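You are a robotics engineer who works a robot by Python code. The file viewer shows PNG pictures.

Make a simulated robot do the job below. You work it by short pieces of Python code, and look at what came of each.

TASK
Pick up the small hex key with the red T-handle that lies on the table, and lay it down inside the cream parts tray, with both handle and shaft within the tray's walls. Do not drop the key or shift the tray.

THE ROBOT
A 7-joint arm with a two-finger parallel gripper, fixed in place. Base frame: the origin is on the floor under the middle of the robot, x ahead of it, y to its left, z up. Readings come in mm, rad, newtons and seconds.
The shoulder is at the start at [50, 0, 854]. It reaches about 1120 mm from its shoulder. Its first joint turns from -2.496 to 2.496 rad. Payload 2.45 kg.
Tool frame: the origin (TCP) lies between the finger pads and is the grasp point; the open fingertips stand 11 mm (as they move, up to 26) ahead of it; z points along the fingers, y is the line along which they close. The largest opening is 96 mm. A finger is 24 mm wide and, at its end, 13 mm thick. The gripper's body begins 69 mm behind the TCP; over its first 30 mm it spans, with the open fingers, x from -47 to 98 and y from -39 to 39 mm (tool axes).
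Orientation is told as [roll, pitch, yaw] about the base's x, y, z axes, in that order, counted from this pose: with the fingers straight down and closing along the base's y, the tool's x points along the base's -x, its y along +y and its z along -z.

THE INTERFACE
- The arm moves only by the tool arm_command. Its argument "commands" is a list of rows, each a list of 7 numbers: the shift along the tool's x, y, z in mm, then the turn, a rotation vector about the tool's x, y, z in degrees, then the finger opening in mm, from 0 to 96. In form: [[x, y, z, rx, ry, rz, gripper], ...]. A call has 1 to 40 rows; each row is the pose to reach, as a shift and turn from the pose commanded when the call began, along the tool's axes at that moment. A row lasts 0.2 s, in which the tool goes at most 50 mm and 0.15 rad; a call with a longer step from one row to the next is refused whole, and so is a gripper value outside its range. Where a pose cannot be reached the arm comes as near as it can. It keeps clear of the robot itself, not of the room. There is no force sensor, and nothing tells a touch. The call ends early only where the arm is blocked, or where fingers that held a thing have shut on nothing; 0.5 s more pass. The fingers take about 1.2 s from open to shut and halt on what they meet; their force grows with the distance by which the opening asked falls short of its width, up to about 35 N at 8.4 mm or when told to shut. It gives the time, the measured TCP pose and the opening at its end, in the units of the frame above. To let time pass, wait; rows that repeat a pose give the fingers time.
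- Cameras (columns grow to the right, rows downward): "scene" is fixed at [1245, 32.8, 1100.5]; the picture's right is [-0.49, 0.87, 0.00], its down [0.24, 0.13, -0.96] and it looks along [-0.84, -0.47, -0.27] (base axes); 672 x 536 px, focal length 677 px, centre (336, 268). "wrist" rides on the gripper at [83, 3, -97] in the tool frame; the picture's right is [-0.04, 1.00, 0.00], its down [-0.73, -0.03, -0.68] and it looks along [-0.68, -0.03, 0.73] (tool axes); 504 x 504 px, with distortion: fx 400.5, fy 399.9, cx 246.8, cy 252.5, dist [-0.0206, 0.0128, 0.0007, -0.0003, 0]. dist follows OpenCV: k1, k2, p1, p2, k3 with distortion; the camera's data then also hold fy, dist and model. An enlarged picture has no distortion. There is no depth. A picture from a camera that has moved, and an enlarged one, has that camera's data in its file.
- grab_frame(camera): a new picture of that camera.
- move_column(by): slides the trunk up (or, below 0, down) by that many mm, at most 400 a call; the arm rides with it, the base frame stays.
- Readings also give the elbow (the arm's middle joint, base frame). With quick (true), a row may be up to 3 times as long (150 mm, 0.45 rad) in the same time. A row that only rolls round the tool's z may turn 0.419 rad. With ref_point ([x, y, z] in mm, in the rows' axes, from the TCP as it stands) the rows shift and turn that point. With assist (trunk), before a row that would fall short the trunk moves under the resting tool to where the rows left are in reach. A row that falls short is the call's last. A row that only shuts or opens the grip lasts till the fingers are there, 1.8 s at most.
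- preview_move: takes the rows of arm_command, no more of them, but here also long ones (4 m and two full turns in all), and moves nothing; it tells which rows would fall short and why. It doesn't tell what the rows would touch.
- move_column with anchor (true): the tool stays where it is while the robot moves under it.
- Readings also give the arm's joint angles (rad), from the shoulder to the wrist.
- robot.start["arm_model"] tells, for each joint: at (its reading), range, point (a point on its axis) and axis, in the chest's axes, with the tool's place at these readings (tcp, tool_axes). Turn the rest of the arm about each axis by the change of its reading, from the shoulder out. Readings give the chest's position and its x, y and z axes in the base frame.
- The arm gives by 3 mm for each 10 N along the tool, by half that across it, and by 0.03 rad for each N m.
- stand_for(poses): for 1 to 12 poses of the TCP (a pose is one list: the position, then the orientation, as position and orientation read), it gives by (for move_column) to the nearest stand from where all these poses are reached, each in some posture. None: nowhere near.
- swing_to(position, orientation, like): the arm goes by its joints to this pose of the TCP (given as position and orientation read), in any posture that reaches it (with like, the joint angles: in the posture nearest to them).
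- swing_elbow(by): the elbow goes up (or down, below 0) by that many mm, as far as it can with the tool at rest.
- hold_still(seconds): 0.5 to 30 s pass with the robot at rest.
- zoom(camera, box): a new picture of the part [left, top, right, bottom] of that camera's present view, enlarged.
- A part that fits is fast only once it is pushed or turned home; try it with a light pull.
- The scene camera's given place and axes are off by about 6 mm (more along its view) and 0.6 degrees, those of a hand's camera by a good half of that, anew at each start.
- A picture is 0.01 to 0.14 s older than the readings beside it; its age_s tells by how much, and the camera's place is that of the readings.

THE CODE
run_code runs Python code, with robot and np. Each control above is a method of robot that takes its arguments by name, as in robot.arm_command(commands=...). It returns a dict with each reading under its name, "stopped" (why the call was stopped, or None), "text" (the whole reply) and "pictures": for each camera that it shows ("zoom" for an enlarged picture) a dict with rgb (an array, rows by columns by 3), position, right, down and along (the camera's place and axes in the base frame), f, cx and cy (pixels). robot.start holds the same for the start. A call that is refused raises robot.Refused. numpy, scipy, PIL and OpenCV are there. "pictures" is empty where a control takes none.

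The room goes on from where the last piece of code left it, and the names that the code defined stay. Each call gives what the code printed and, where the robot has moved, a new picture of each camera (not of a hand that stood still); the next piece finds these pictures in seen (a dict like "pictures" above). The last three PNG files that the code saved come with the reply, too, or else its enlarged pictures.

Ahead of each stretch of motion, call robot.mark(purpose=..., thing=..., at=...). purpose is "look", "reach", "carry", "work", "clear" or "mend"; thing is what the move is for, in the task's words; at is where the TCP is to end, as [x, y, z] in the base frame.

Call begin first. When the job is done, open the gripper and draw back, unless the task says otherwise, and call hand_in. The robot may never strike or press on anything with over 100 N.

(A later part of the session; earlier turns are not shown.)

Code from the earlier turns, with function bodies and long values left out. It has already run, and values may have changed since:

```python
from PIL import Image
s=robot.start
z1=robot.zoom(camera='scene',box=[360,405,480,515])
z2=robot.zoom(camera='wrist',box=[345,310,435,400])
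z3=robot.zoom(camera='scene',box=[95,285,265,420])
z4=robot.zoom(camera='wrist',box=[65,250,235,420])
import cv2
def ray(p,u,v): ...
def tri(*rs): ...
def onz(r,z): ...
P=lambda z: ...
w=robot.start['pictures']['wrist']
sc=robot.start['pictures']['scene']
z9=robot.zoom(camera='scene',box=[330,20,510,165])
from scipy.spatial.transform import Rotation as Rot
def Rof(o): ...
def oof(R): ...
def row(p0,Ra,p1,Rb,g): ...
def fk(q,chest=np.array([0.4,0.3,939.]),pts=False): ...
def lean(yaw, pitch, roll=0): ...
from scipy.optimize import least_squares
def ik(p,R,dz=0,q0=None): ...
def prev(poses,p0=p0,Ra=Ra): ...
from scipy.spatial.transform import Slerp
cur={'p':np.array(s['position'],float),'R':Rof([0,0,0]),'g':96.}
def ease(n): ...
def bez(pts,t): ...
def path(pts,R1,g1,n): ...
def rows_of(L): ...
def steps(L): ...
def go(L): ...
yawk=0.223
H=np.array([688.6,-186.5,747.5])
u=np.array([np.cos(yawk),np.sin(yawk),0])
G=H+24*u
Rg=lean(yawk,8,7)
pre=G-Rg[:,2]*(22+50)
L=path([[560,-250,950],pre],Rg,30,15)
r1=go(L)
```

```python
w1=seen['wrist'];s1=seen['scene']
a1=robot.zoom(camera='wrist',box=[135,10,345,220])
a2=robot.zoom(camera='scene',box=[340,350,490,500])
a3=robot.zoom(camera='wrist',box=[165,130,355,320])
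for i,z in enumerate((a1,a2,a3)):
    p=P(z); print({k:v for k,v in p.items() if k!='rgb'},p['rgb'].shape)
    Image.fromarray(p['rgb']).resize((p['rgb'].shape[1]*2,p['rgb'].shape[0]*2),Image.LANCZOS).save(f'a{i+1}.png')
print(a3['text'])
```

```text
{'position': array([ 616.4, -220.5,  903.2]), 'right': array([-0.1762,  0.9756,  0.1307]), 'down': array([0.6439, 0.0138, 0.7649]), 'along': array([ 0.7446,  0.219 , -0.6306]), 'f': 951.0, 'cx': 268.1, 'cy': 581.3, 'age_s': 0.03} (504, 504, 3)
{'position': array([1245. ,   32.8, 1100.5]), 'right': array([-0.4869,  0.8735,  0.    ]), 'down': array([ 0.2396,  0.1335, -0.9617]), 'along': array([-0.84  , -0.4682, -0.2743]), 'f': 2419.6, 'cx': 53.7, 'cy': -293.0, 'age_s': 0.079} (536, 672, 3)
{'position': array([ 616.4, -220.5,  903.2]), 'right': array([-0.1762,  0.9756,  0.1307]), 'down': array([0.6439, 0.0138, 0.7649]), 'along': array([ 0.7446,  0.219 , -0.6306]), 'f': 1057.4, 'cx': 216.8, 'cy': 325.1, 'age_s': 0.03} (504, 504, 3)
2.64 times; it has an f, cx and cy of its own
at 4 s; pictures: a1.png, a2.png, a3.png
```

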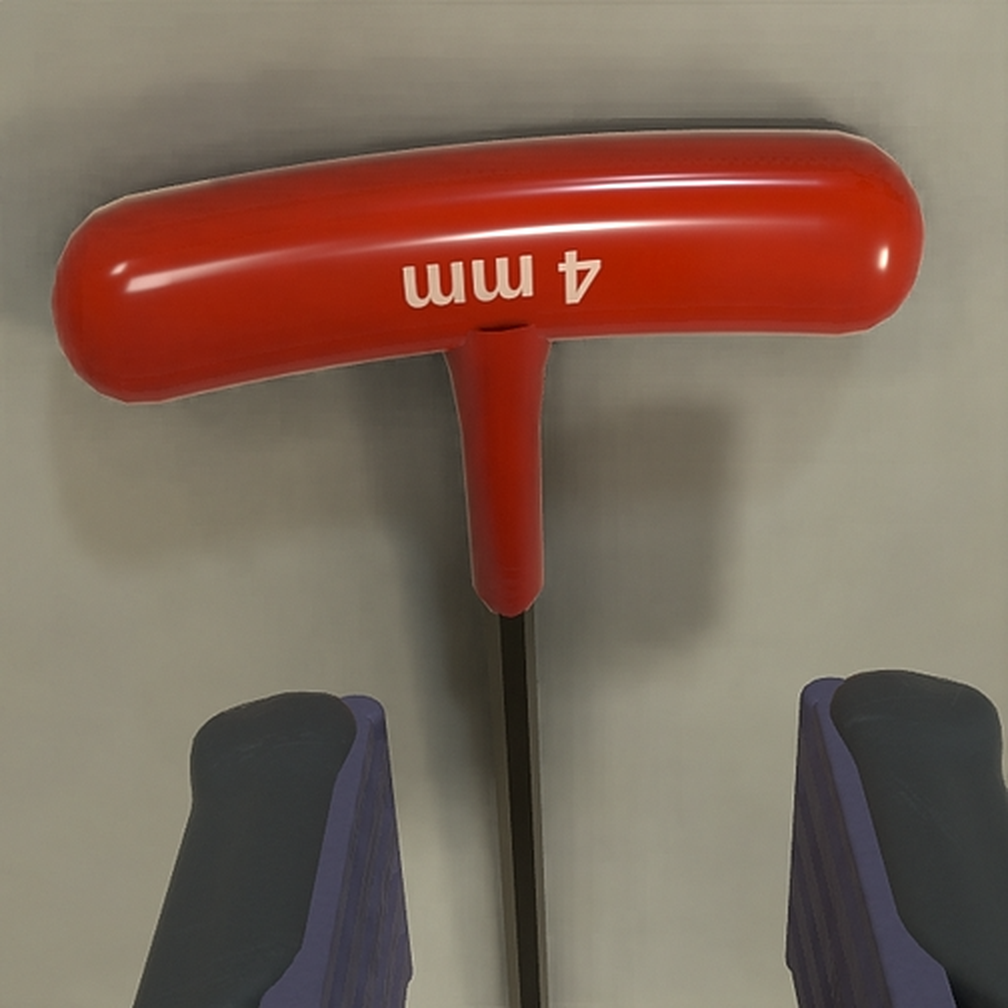

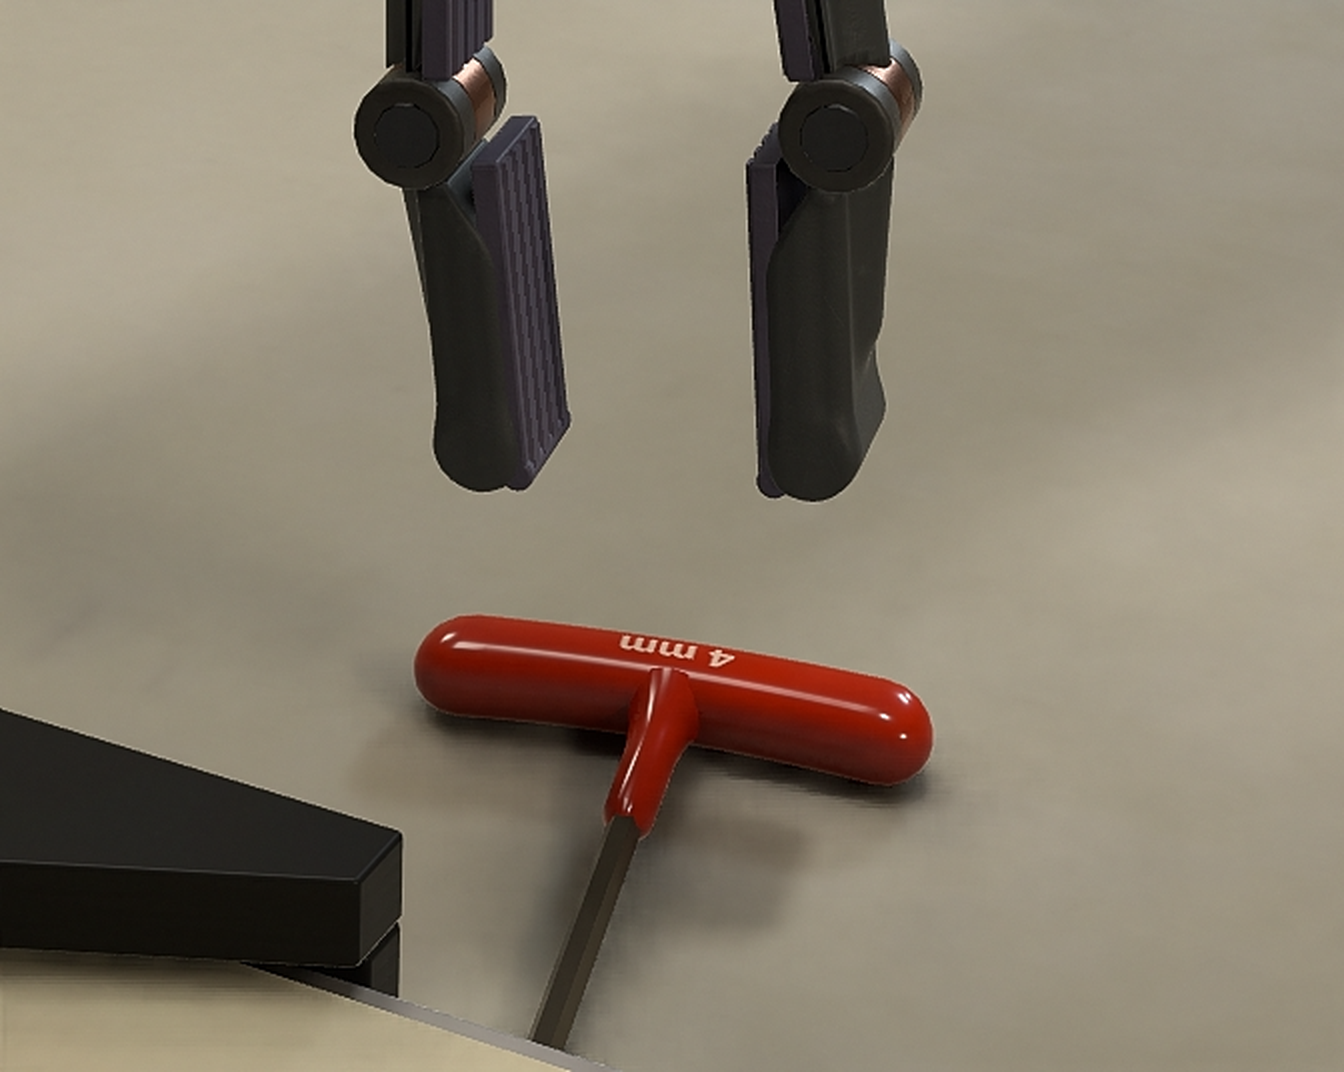

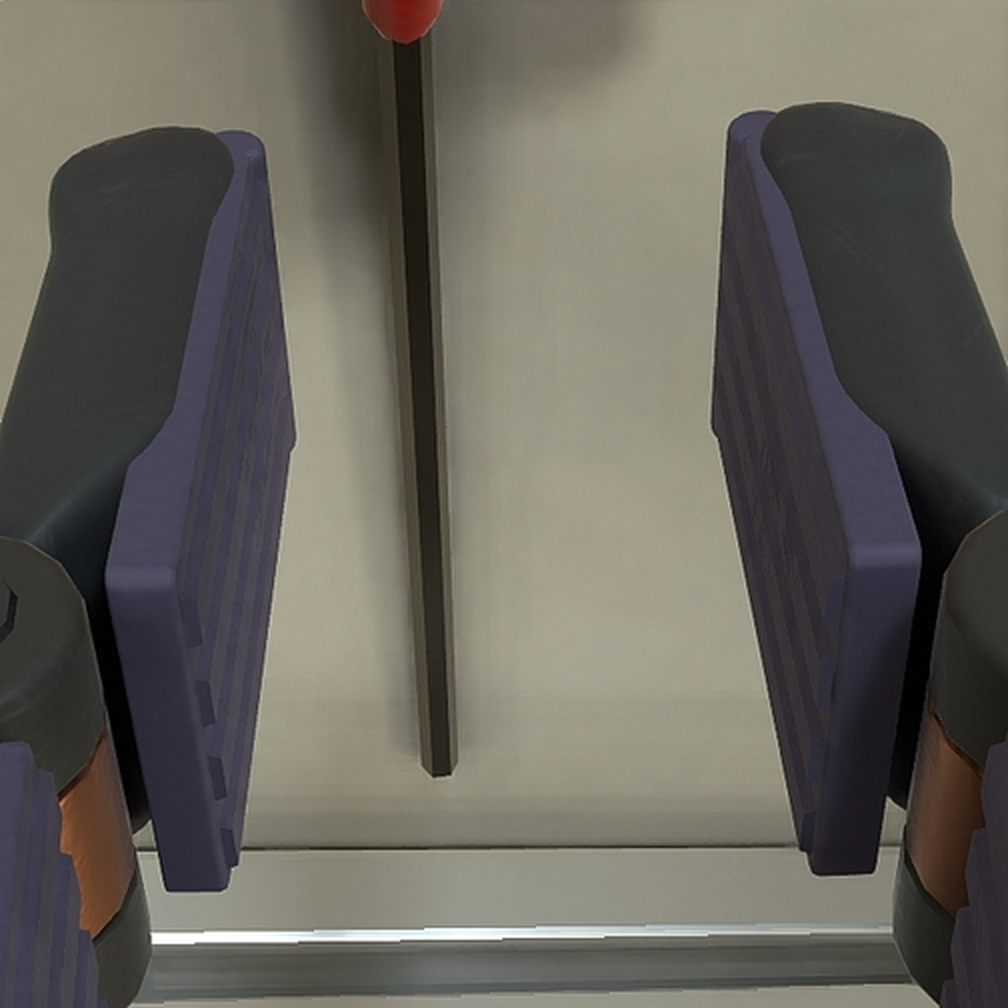

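```python
T0=(np.array(s['position']),Rof(s['orientation']));T1=(np.array(r1['position']),Rof(r1['orientation']))
obs=[] # (name, cam, pic, T, u, v, sigma_px)
def add(cam,pic,T,sc_,d,sig=1.5):
    for k,(u_,v_) in d.items(): obs.append((k,cam,pic,T,u_/sc_,v_/sc_,sig))
add('s',P(z1),T0,1,{'hl':(170,186),'hr':(454,231),'col':(279,297),'four':(355,181)},2)
add('w',P(z2),T0,1,{'hl':(129,164),'hr':(357,131),'col':(244,212),'four':(279,158),'tip':(246,405)},2)
add('w',P(a1),T1,2,{'hl':(151,300),'hr':(828,233),'col':(510,603),'four':(601,261)},1.5)
add('w',P(a3),T1,2,{'tip':(440,768)},1.5)
add('s',P(z3),T0,1,{'A':(74,151),'C':(592,248),'D':(312,327),'Cb':(597,378)},2)
add('w',P(z4),T0,1,{'A':(29,302),'C':(457,271),'D':(403,371),'Cb':(461,196)},1.5)
add('w',P(a3),T1,2,{(-1,1,1,1):(264,138),(-1,-1,1,1):(296,440),(-1,1,0,1):(177,572),(-1,-1,0,1):(229,890),(1,1,1,1):(728,120),(1,-1,1,1):(712,432),(1,1,0,1):(847,552),(1,-1,0,1):(812,873)},3)
add('s',P(a2),T1,2,{(-1,-1,1,1):(533,487),(-1,1,1,1):(570,425),(-1,-1,0,1):(497,168),(-1,1,0,1):(538,118),(1,-1,1,1):(758,494),(1,-1,0,1):(748,163)},2)
add('s',P(z9),T0,1,{(-1,-1,1,0):(205,472),(-1,1,1,0):(230,467),(-1,-1,0,0):(203,368),(-1,1,0,0):(227,365),(1,-1,1,0):(424,484),(1,-1,0,0):(432,376)},2.5)
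add('w',w,T0,1,{(-1,1,1,0):(103,184),(-1,-1,1,0):(122,241),(1,1,1,0):(418,174),(1,-1,1,0):(402,234)},2)
init={'hl':[695,-215,747],'hr':[682,-158,747],'col':[721,-179,747],'four':[688,-180,755],'tip':[833,-154,742],'A':[654,-632,785],'C':[638,-430,785],'D':[723,-465,785],'Cb':[638,-430,741]}
def cray(x,cam,pic,T,u_,v_):
    o,d=ray(pic,u_,v_)
    if cam=='s': return o+x[0:3],Rot.from_rotvec(x[3:6]).apply(d)
    return o+T[1]@x[6:9],Rot.from_rotvec(T[1]@x[9:12]).apply(d)
def solve():
    names=list(init)
    def res(x):
        r=[*(x[0:3]/6),*(x[3:6]/0.008),*(x[6:9]/3),*(x[9:12]/0.005),(x[12]-11)/1,(x[13]-25.5)/0.7,(x[14]-45)/5,(x[15]-14.5)/1,(x[16]-10.7)/0.7,(x[17]-48)/1]
        for k,cam,pic,T,u_,v_,sig in obs:
            if isinstance(k,tuple):
                zt,hg=(x[13],x[15]) if k[3] else (x[16],x[17])
                X=T[0]+T[1]@np.array([k[1]*x[12],k[0]*hg,zt-(0 if k[2] else x[14])])
            else: i=names.index(k);X=x[18+3*i:21+3*i]
            o,d=cray(x,cam,pic,T,u_,v_);e=X-o;dist=np.linalg.norm(e)
            r+=list((e/dist-d)/np.hypot(sig/pic['f'],0.3/dist))
        return np.array(r)
    x0=np.r_[np.zeros(12),11,25.5,45,14.5,11,48,np.array([init[n] for n in names],float).ravel()]
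    R_=least_squares(res,x0,x_scale='jac');x=R_.x;sd=np.sqrt(np.diag(np.linalg.inv(R_.jac.T@R_.jac)))
    print('cost',R_.cost,len(obs));print(x[:18].round(4));print(sd[:18].round(3))
    pts={n:x[18+3*i:21+3*i] for i,n in enumerate(names)}
    for i,n in enumerate(names): print(n,pts[n].round(1),sd[18+3*i:21+3*i].round(1))
    return x,pts
X,pts=solve()
H=(pts['hl']+pts['hr'])/2;d=pts['tip']-H
print(H,np.arctan2(d[1],d[0]),np.linalg.norm(d),np.linalg.norm(pts['hl']-pts['hr']),np.linalg.norm(pts['col']-H))
o=P(a1)['position'];dep=lambda X:(X-o)@P(a1)['along']
print('handle dia',68/3299.5*((pts['hl']-sc['position'])@sc['along'])*0.968,'collar',36/951*dep(pts['col']),'shaft',25/951*dep(pts['col']))
```

```text
cost 31.65793585231522 46
[-1.42890e+00 -1.87980e+00 -1.08080e+00 -1.30000e-03 -2.50000e-03
  5.70000e-03 -1.81560e+00 -2.49340e+00  1.43710e+00  6.70000e-03
  1.60000e-03  6.80000e-03  1.20298e+01  2.59425e+01  4.28235e+01
  1.57700e+01  1.01865e+01  4.90745e+01]
[2.393e+00 1.711e+00 2.835e+00 3.000e-03 3.000e-03 2.000e-03 5.230e-01
 2.810e-01 1.007e+00 3.000e-03 2.000e-03 1.000e-03 1.990e-01 5.660e-01
 4.030e-01 1.690e-01 5.660e-01 3.820e-01]
hl [ 695.3 -222.   744.5] [0.6 0.5 0.8]
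hr [ 683.2 -165.7  744.5] [0.5 0.4 0.8]
col [ 721.2 -187.   743.8] [0.6 0.4 0.8]
four [ 685.  -186.3  750.8] [0.5 0.4 0.8]
tip [ 836.1 -162.9  737.5] [5.5 1.6 4. ]
A [ 655.2 -640.9  782.8] [1.3 1.3 1.4]
C [ 638.6 -437.7  782.8] [1.1 0.8 1. ]
D [ 723.6 -472.8  782.6] [1.3 1.  1.2]
Cb [ 638.6 -438.   739.6] [1.1 0.9 1.1]
[ 689.23455296 -193.83116553  744.50891642] 0.20767429738753057 150.28576750142187 57.54067367976823 32.68675700242474
handle dia 13.539166716496666 collar 7.0356627094633435 shaft 4.885876881571766
at 4 s; pictures: none, as the robot has not moved
```

```python
cur.update(p=T1[0].copy(),R=T1[1].copy())
yawk=0.209;u=np.array([np.cos(yawk),np.sin(yawk),0])
G=H+23*u;G[2]=743.9
Rg=lean(yawk,8,4)
pg=G-Rg[:,2]*(25.9-2.5)
low=pg+Rg@np.array([12,-16,25.9]);print(pg,low)
L=path([pg-Rg[:,2]*20,pg],Rg,19,5)
print(steps(L))
robot.mark(purpose='reach',thing='hex key with the red T-handle',at=[float(v) for v in pg])
r2=go(L)
b1=robot.zoom(camera='wrist',box=[135,70,385,320])
b2=robot.zoom(camera='scene',box=[355,400,470,505])
def save2(z,n):
    p=P(z);Image.fromarray(p['rgb']).resize((p['rgb'].shape[1]*2,p['rgb'].shape[0]*2),Image.LANCZOS).save(n+'.png')
save2(b1,'b1');save2(b2,'b2')
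```

```text
[ 708.88364197 -191.31602157  767.01582632] [ 703.70140327 -206.78324159  738.64824787]
(np.float64(12.63042094783397), 0.014423391096951852)
time: 4.9
position: [707.7, -191.8, 769.1]
orientation: [0.065, -0.137, 0.204]
grip_width: 20.4
joint angles: [0.431, 0.377, -0.073, 0.216, 0.211, 0.354, -0.6]
elbow: [491.9, -159.1, 1145.4]
joints allow a turn about the tool's z of: [3.665, -2.618]
trunk travel left (down, up): [-514.0, 126.0]
chest position: [0.3, 0.4, 939.1]
chest axes: [[1.0, -0.0001, 0.0002], [0.0001, 1.0, -0.0001], [-0.0002, 0.0001, 1.0]] 
stopped None 
aim [ 708.9 -191.3  767. ] [ 0.07  -0.139  0.199]
at 5 s; pictures: scene, wrist, b1.png, b2.png
```

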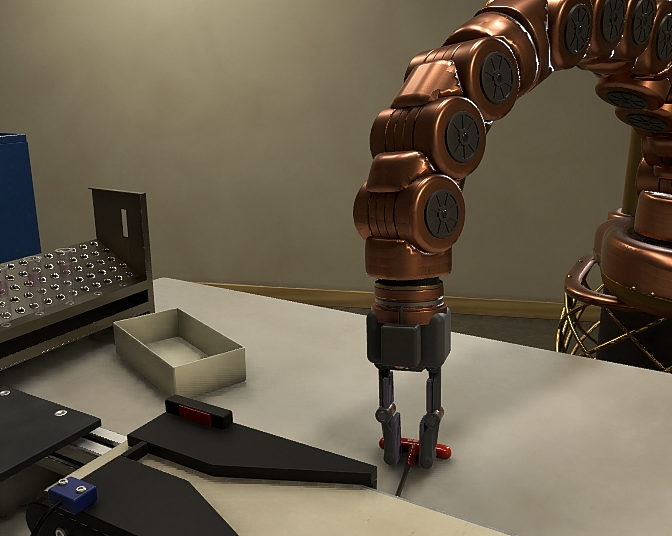

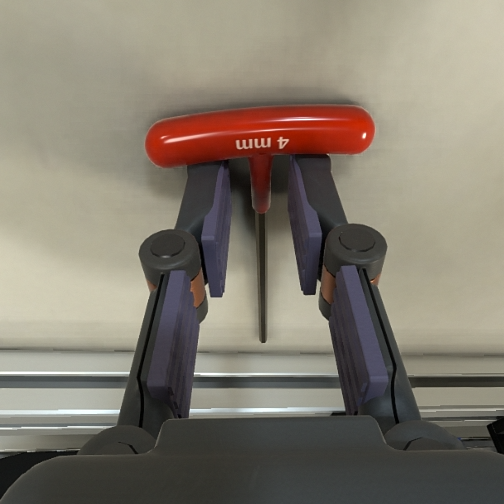

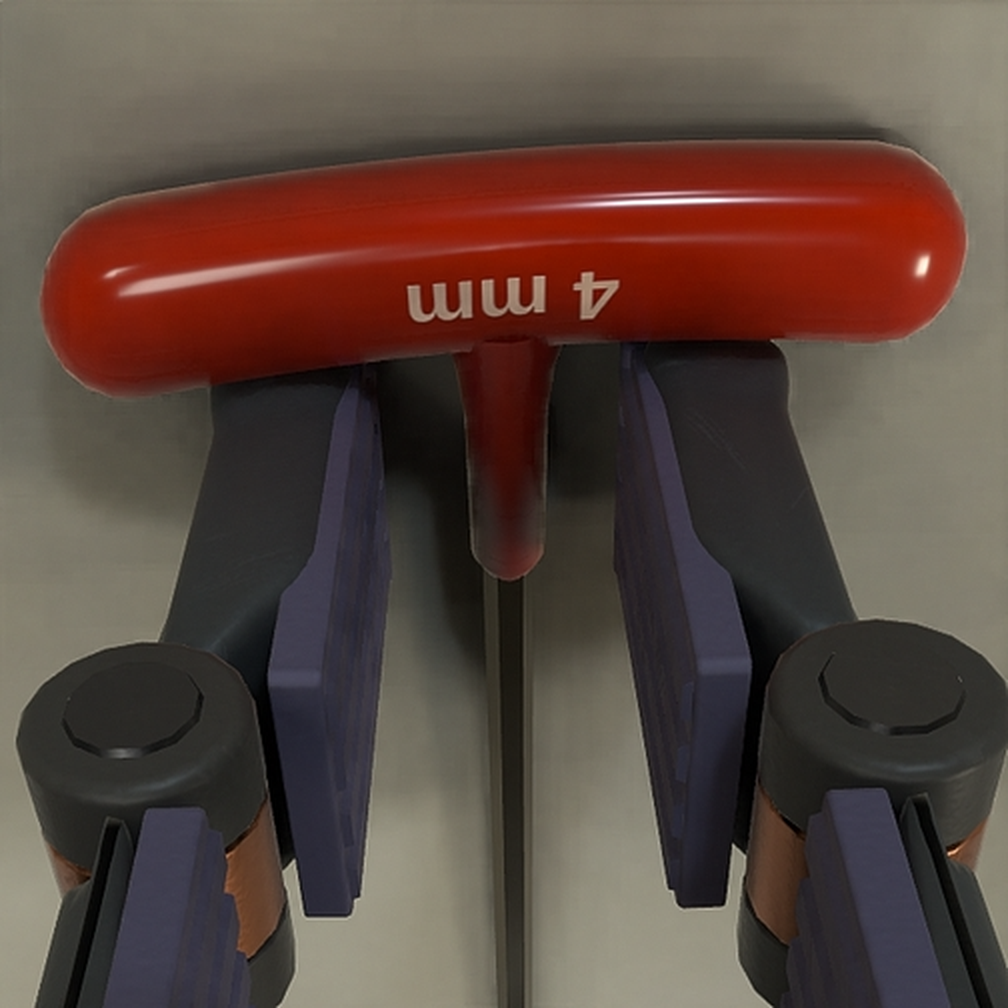

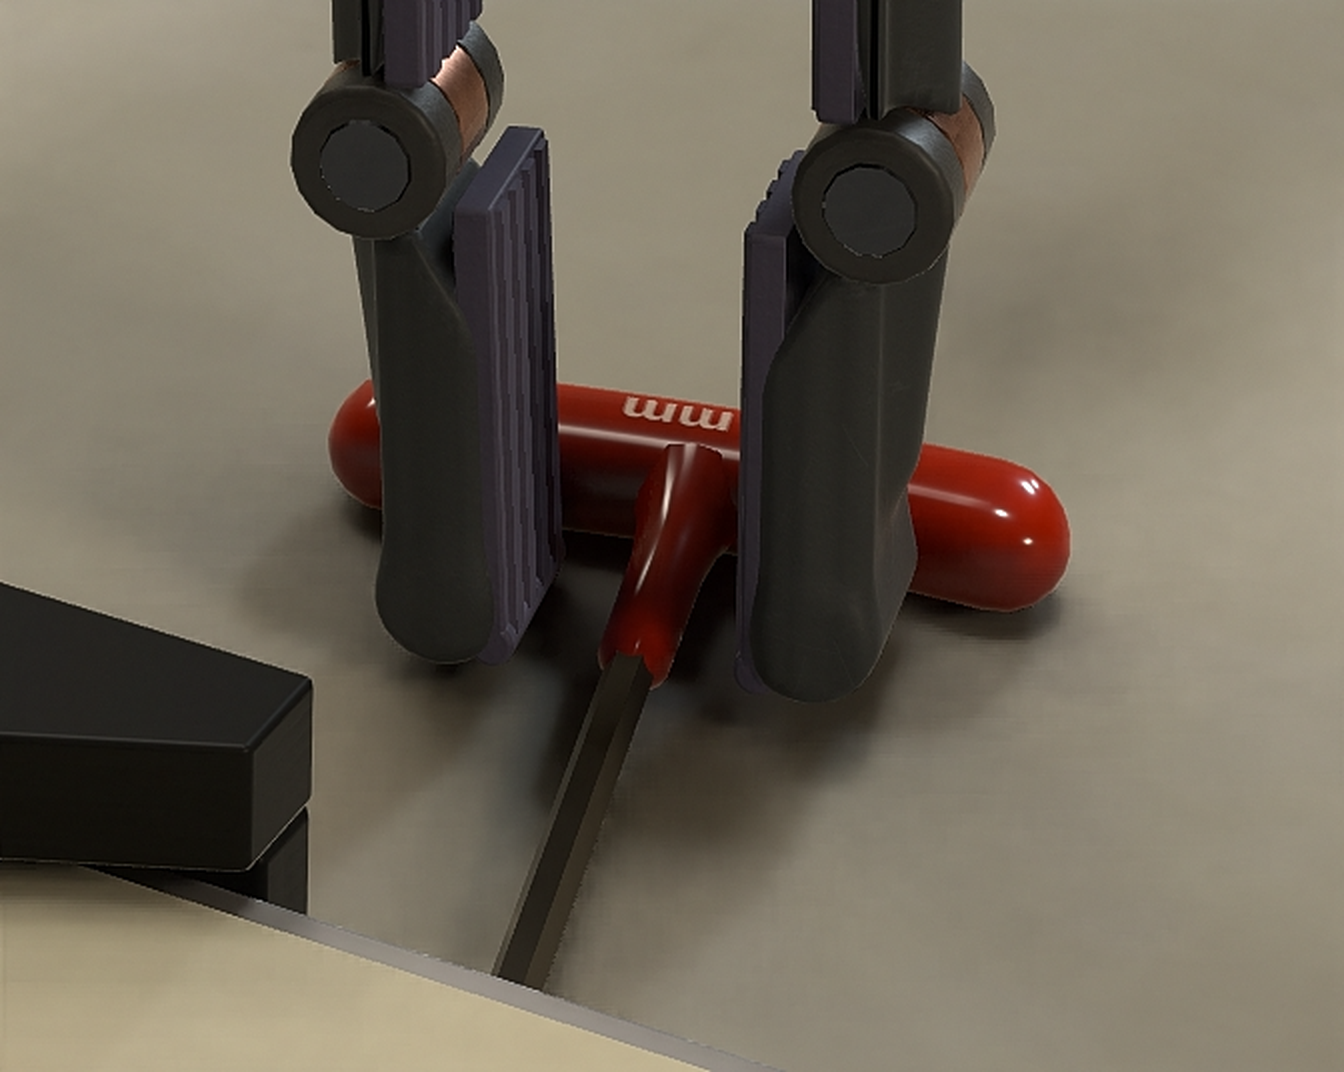

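```python
T2=(np.array(r2['position']),Rof(r2['orientation']))
print(P(b1)['position'],T2[0]+T2[1]@(T1[1].T@(P(a1)['position']-T1[0])))
def ctri(*a): return tri(*[cray(X,*q) for q in a])
for n,(ws,ss) in {'hl':((143,297),(392,442)),'hr':((868,241),(1000,535)),'col':((508,566),(633,663)),'ltip':((391,578),(510,660)),'rtip':((615,572),(737,690)),'lbase':((352,915),(490,212)),'rbase':((677,906),(746,236))}.items():
    Q,e=ctri(('w',P(b1),T2,ws[0]/2,ws[1]/2),('s',P(b2),T2,ss[0]/2,ss[1]/2))
    print(n,Q,e,(T2[1].T@(Q-T2[0])).round(1))
```

```text
[ 615.1 -213.6  854.2] [ 616.27323677 -214.5120394   855.10726848]
hl [ 695.4 -221.8  744.1] [1.5, 1.5] [ 21.4 -28.3  20.5]
hr [ 682.6 -164.8  744.5] [0.5, 0.5] [22.3 30.  23.8]
col [ 720.4 -186.4  744.7] [0.4, 0.4] [-10.1   1.   26.1]
ltip [ 724.1 -197.   743.7] [0.5, 0.5] [-11.4 -10.2  26.6]
rtip [ 720.  -176.2  744.8] [0.5, 0.5] [-11.7  11.1  26.9]
lbase [ 718.7 -202.5  785.8] [0.6, 0.6] [-10.8 -11.7 -16.2]
rbase [ 713.5 -179.   787.3] [0.9, 0.9] [-10.7  12.4 -16.1]
at 5 s; pictures: none, as the robot has not moved
```

```python
pg2=cur['p']+cur['R']@np.array([0,0.4,1.1])
r3=go([(pg2,cur['R'],16),(pg2,cur['R'],0)])
c1=robot.zoom(camera='wrist',box=[125,85,395,355])
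c2=robot.zoom(camera='scene',box=[355,400,470,505])
save2(c1,'c1');save2(c2,'c2')
```

```text
time: 5.8
position: [707.7, -191.9, 767.9]
orientation: [0.059, -0.136, 0.204]
grip_width: 7.1
joint angles: [0.431, 0.377, -0.075, 0.216, 0.206, 0.353, -0.595]
elbow: [486.7, -153.4, 1143.1]
joints allow a turn about the tool's z of: [3.665, -2.618]
trunk travel left (down, up): [-514.0, 126.0]
chest position: [0.3, 0.2, 939.0]
chest axes: [[1.0, -0.0001, 0.0001], [0.0001, 1.0, 0.0], [-0.0001, 0.0, 1.0]] 
stopped None 
aim [ 708.9 -190.8  766. ] [ 0.07  -0.139  0.199]
at 6 s; pictures: scene, wrist, c1.png, c2.png
```

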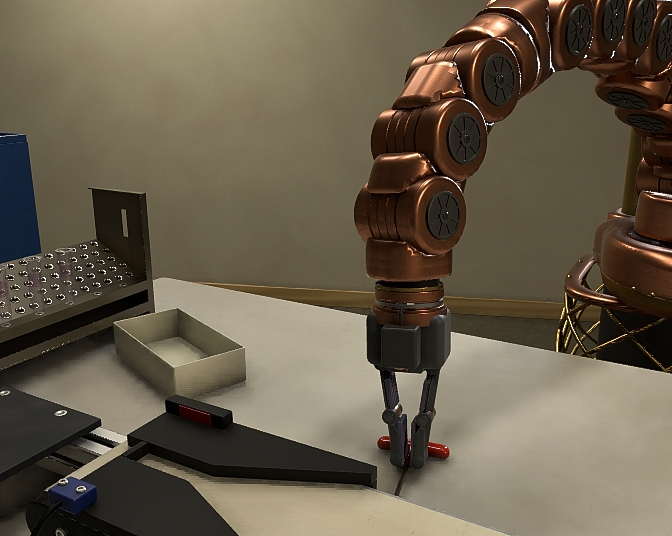

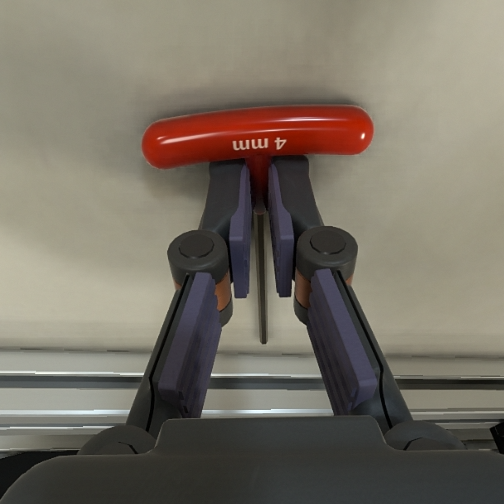

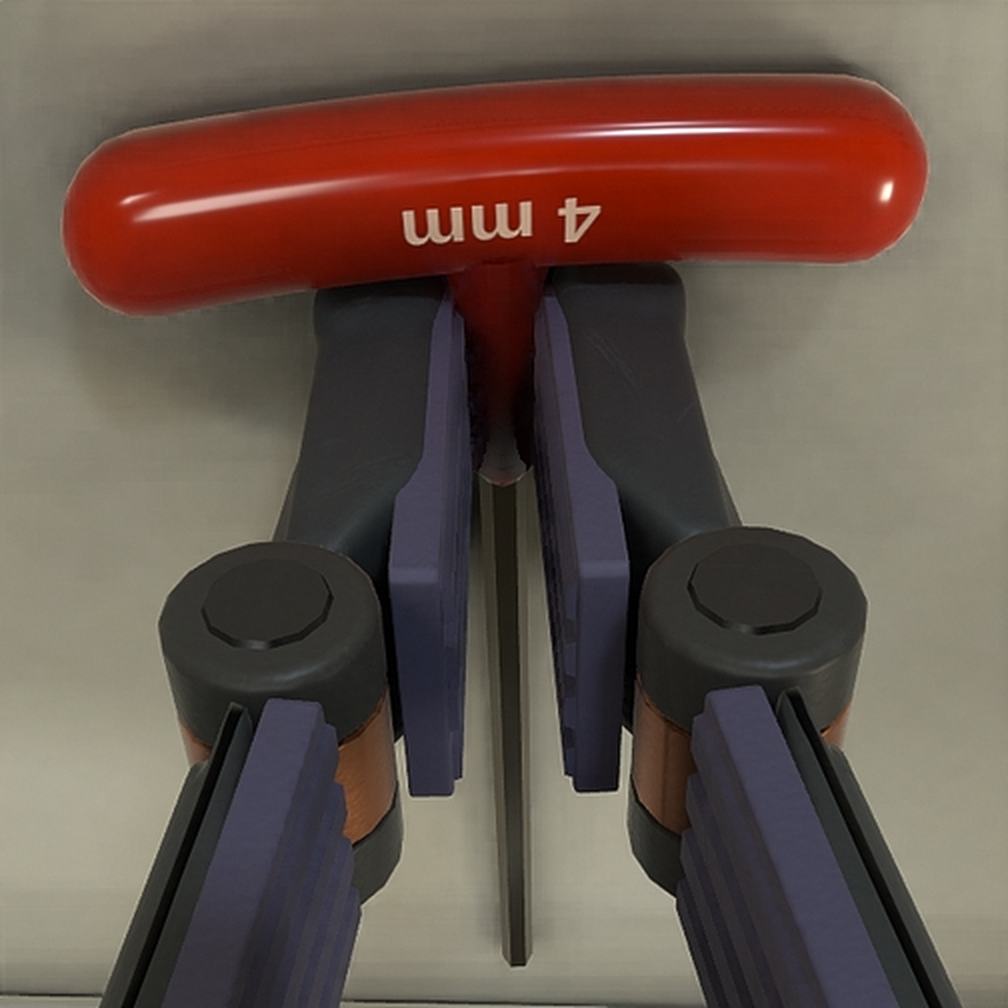

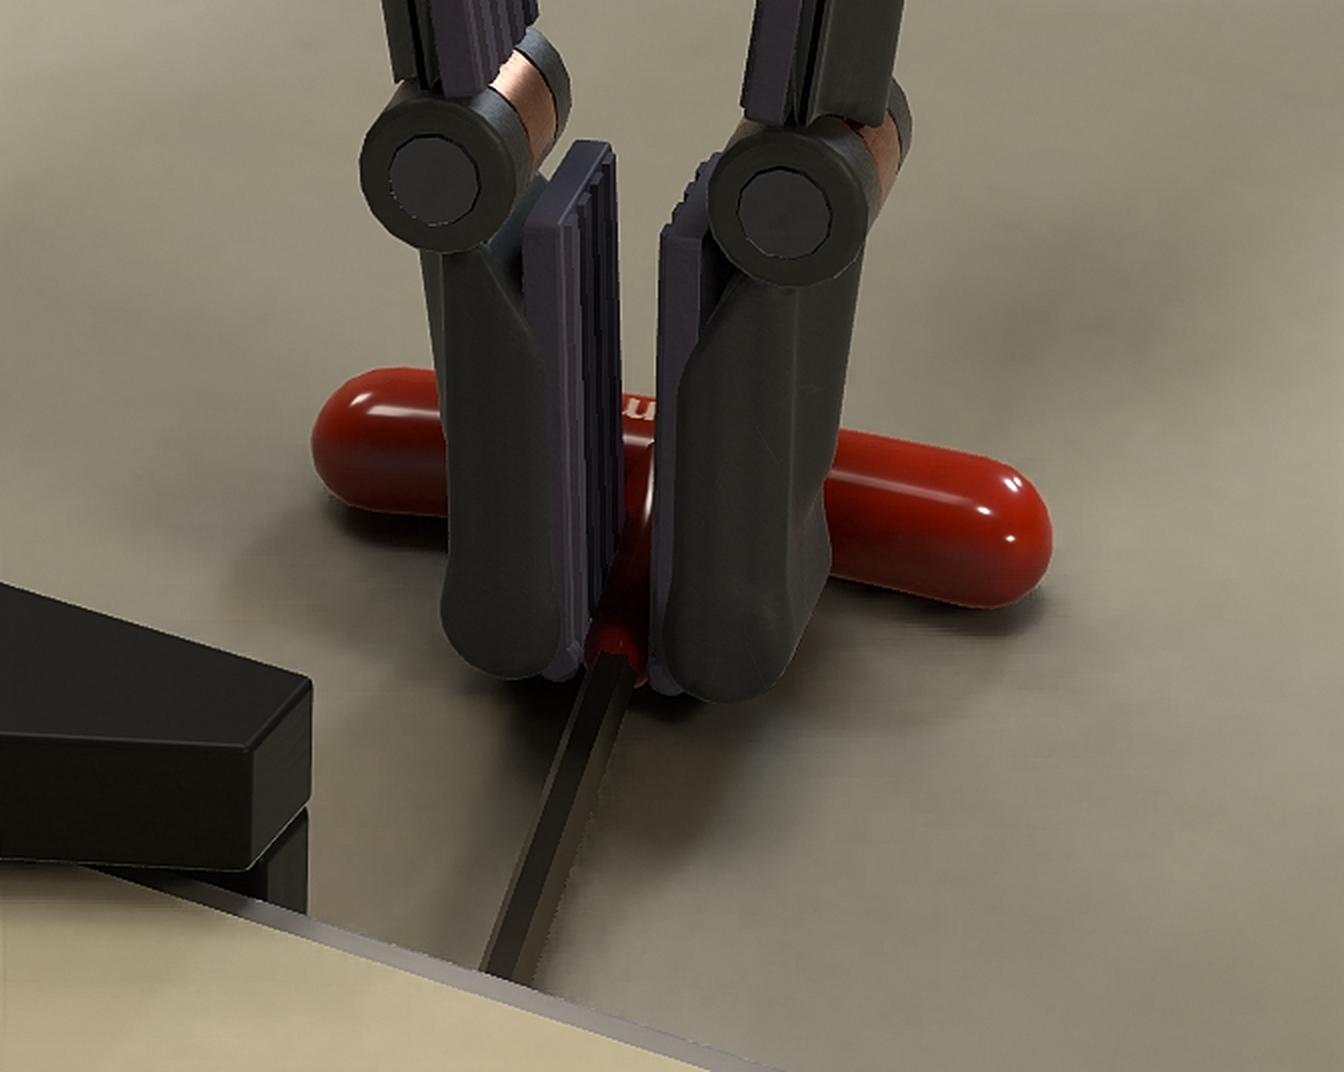

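```python
T3=(np.array(r3['position']),Rof(r3['orientation']))
K={}
for n,(ws,ss) in {'hl':((157,222),(374,440)),'hr':((836,169),(983,533)),'col':((503,470),(616,661))}.items():
    Q,e=ctri(('w',P(c1),T3,ws[0]/2,ws[1]/2),('s',P(c2),T3,ss[0]/2,ss[1]/2));K[n]=T3[1].T@(Q-T3[0]);print(n,Q,e,K[n].round(1))
Q=onz(cray(X,'w',P(c1),T3,518/2,960/2),740.2);K['tip']=T3[1].T@(Q-T3[0]);print(Q,K['tip'])
KH=(K['hl']+K['hr'])/2;print('len',np.linalg.norm(K['tip']-KH))
tc=(pts['A']+pts['C'])/2;yt=-1.957;ut=np.array([np.cos(yt),np.sin(yt),0]);vt=np.array([-ut[1],ut[0],0])
Ht=tc-68*ut;Ht[2]=748.5
for roll in (6,7,8,9,10):
    Rp=lean(yt,8,roll);pp=Ht-Rp@KH
    Rh=lean(yt,8,11);ph=Ht+[0,0,58]-Rh@KH
    print(roll,pp.round(1),ph.round(1),robot.preview_move(commands=rows_of([(cur['p']+[-8,-4,35],cur['R'],0),(np.array([660,-350,850]),lean(-.9,8,8),0),(ph,Rh,0),(pp,Rp,0)]))['text'][:140])
robot.mark(purpose='carry',thing='hex key with the red T-handle',at=[float(v) for v in Ht-lean(yt,8,8)@KH])
r4=go(path([cur['p']+[0,0,20],cur['p']+[-6,-3,35]],cur['R'],0,4))
d1=robot.zoom(camera='wrist',box=[125,85,395,355])
d2=robot.zoom(camera='scene',box=[340,380,490,515])
save2(d1,'d1');save2(d2,'d2')
```

```text
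hl [ 695.3 -223.7  743.6] [1.6, 1.6] [ 21.7 -29.8  19.8]
hr [ 682.1 -166.7  744. ] [0.5, 0.5] [23.  28.6 22.7]
col [ 719.9 -188.1  744.1] [0.6, 0.6] [-9.4 -0.2 25.3]
[ 831.6 -163.1  740.2] [-122.23554026    0.46184221   44.7906173 ]
len 146.5052217499432
6 [ 663.5 -493.3  772.6] [ 661.6 -492.6  830.3] would fall short: row 4 (row 4: the arm can't take that pose from this posture; short by 7.0 mm and 0.017 rad; no clear posture reaches the 
7 [ 663.1 -493.2  772.6] [ 661.6 -492.6  830.3] every row is in reach
8 [ 662.7 -493.   772.5] [ 661.6 -492.6  830.3] every row is in reach
9 [ 662.3 -492.9  772.5] [ 661.6 -492.6  830.3] every row is in reach
10 [ 662.  -492.7  772.4] [ 661.6 -492.6  830.3] every row is in reach
time: 7.0
position: [702.3, -194.3, 801.5]
orientation: [0.063, -0.135, 0.205]
grip_width: 7.0
joint angles: [0.429, 0.356, -0.068, 0.222, 0.209, 0.368, -0.602]
elbow: [478.7, -153.0, 1168.8]
joints allow a turn about the tool's z of: [3.491, -2.618]
trunk travel left (down, up): [-514.0, 126.0]
chest position: [0.4, 0.3, 939.0]
chest axes: [[1.0, 0.0, 0.0], [0.0, 1.0, 0.0], [0.0, 0.0, 1.0]] 
stopped None 
aim [ 702.9 -193.8  801. ] [ 0.07  -0.139  0.199]
at 7 s; pictures: scene, wrist, d1.png, d2.png
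```

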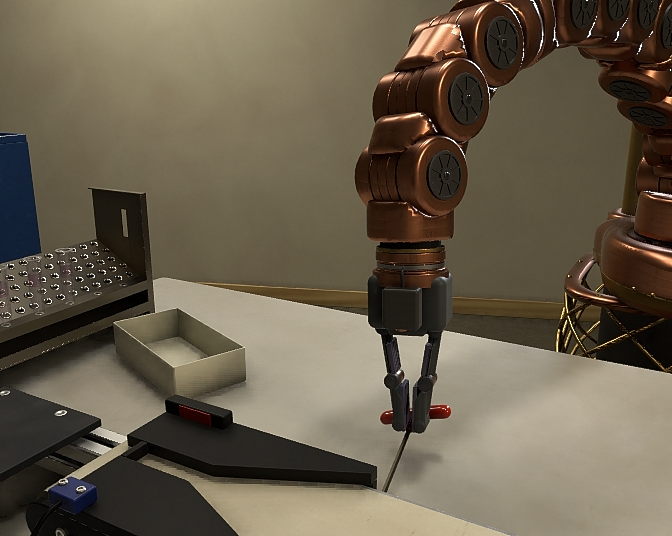

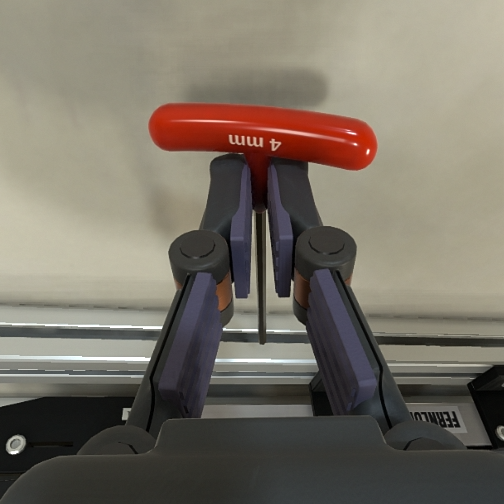

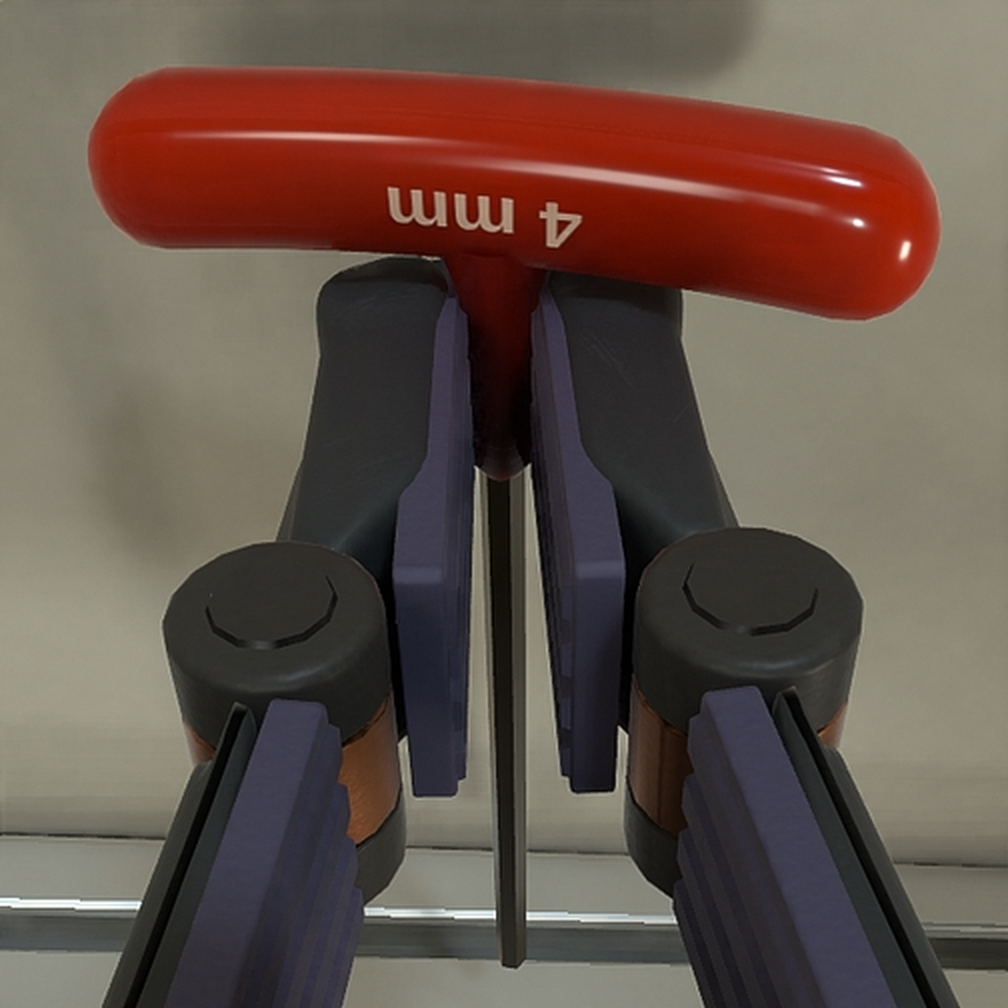

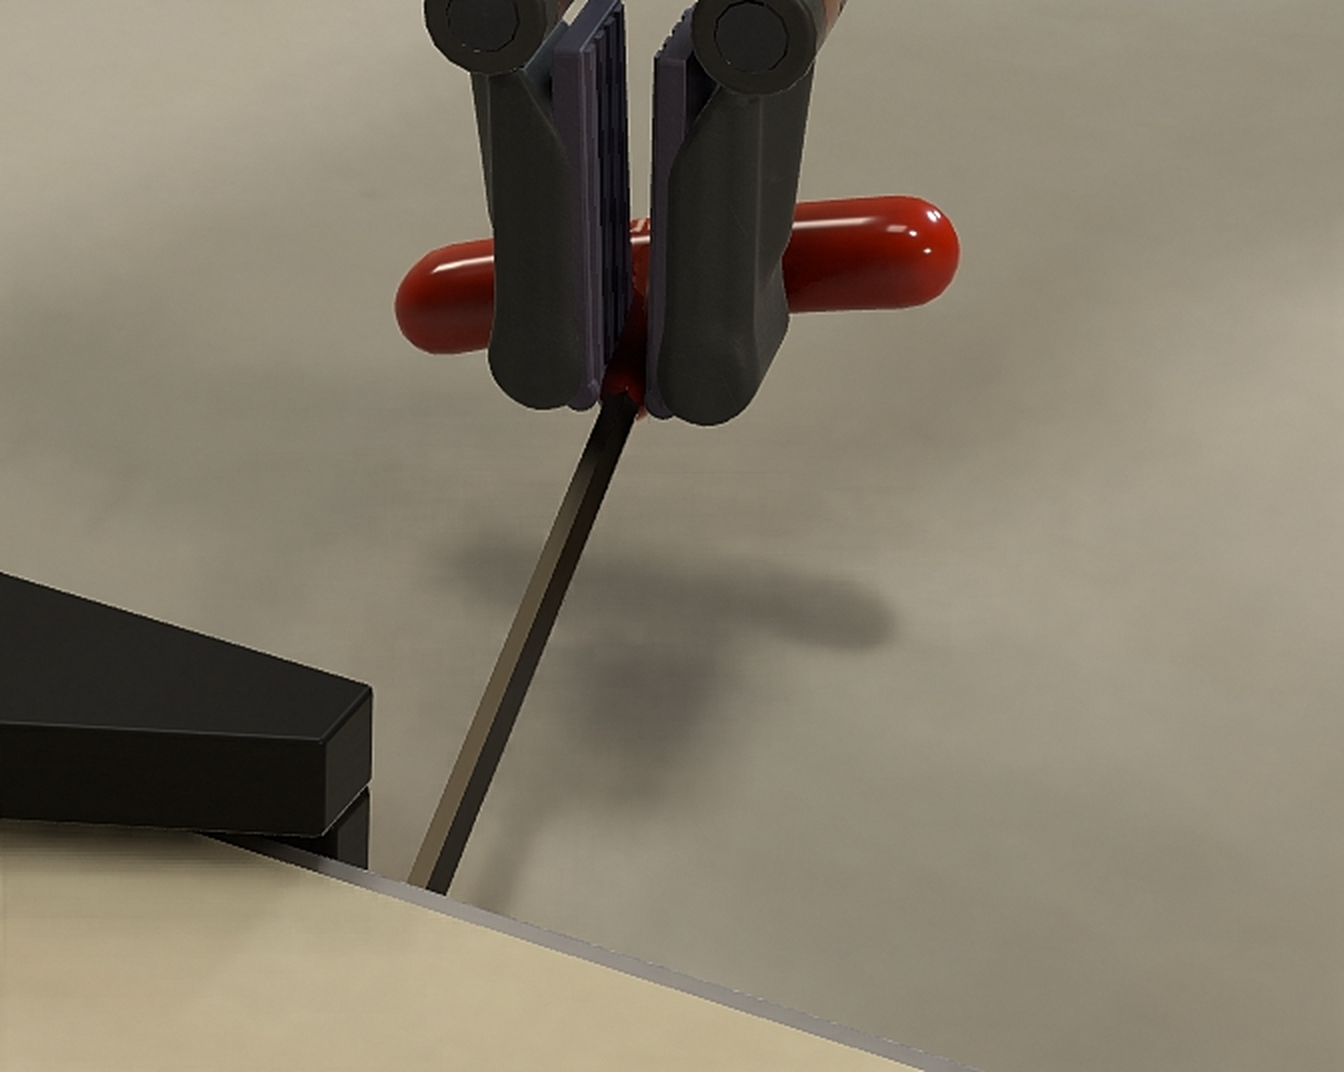

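```python
T4=(np.array(r4['position']),Rof(r4['orientation']))
for n,(ws,ss) in {'hl':((178,157),(450,299)),'hr':((846,223),(904,252)),'col':((502,467),(624,401))}.items():
    Q,e=ctri(('w',P(d1),T4,ws[0]/2,ws[1]/2),('s',P(d2),T4,ss[0]/2,ss[1]/2));K[n]=T4[1].T@(Q-T4[0]);print(n,Q,e,K[n].round(1))
dd=K['hr']-K['hl'];print('roll in hand',np.degrees(np.arctan2(-dd[2],dd[1])))
def redstat(rgb):
    a=rgb.astype(int);m=(a[...,0]>2*a[...,1])&(a[...,0]>2*a[...,2])&(a[...,0]>70)
    M=cv2.moments(m.astype(np.uint8));return round(M['m10']/M['m00'],1),round(M['m01']/M['m00'],1),round(np.degrees(0.5*np.arctan2(2*M['mu11'],M['mu20']-M['mu02'])),2)
import time;time.sleep(0.4)
e1=robot.zoom(camera='wrist',box=[125,85,395,355])
print(redstat(P(c1)['rgb']),redstat(P(d1)['rgb']),redstat(P(e1)['rgb']))
```

```text
hl [ 688.4 -223.8  768.8] [1.2, 1.2] [ 23.8 -27.9  28.1]
hr [ 677.1 -168.9  784.9] [0.6, 0.6] [21.6 29.1 15.7]
col [ 714.6 -189.6  777.2] [0.4, 0.4] [-9.6  0.5 25.9]
roll in hand 12.26379302740901
(248.3, 92.7, np.float64(-4.2)) (259.7, 89.4, np.float64(5.83)) (259.5, 90.2, np.float64(5.84))
at 7 s; pictures: 206_zoom.png
```

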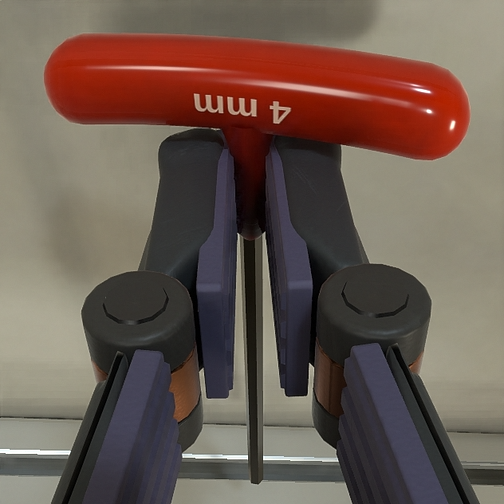

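```python
KH=(K['hl']+K['hr'])/2
Rh=lean(yt,8,10.5);Hh=Ht.copy();Hh[2]=811;ph=Hh-Rh@KH
L=path([[690,-215,865],[650,-440,865],ph],Rh,0,20)
print(steps(L),robot.preview_move(commands=rows_of(L))['text'])
print(np.array([np.r_[p+R@K['tip'],p+R@K['hl']] for p,R,g in L]).round(0)[::2])
assert robot.preview_move(commands=rows_of(L))['text'].startswith('every')
r5=go(L)
f1=robot.zoom(camera='wrist',box=[70,20,450,400])
f2=robot.zoom(camera='scene',box=[100,275,260,405])
save2(f1,'f1');save2(f2,'f2')
```

```text
(np.float64(24.88280085673109), 0.1352106771751209) every row is in reach
[[ 827. -175.  780.  686. -224.  773.]
 [ 826. -207.  793.  678. -232.  786.]
 [ 817. -255.  808.  668. -249.  798.]
 [ 800. -319.  820.  657. -276.  809.]
 [ 774. -391.  828.  647. -312.  816.]
 [ 741. -462.  832.  640. -353.  819.]
 [ 705. -524.  830.  636. -392.  818.]
 [ 671. -570.  825.  636. -425.  814.]
 [ 644. -597.  818.  640. -448.  808.]
 [ 624. -610.  811.  645. -462.  802.]]
time: 11.5
position: [660.2, -493.0, 836.6]
orientation: [0.186, -0.146, -1.98]
grip_width: 7.0
joint angles: [0.627, 0.457, 0.01, 0.031, -0.099, 0.476, 1.323]
elbow: [448.8, -298.8, 1112.8]
joints allow a turn about the tool's z of: [1.745, -4.363]
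trunk travel left (down, up): [-514.0, 126.0]
chest position: [0.5, 0.2, 939.1]
chest axes: [[1.0, -0.0001, -0.0001], [0.0001, 1.0, 0.0001], [0.0001, -0.0001, 1.0]] 
stopped None 
aim [ 660.4 -492.4  835.3] [ 0.185 -0.137 -1.983]
at 11 s; pictures: scene, wrist, f1.png, f2.png
```

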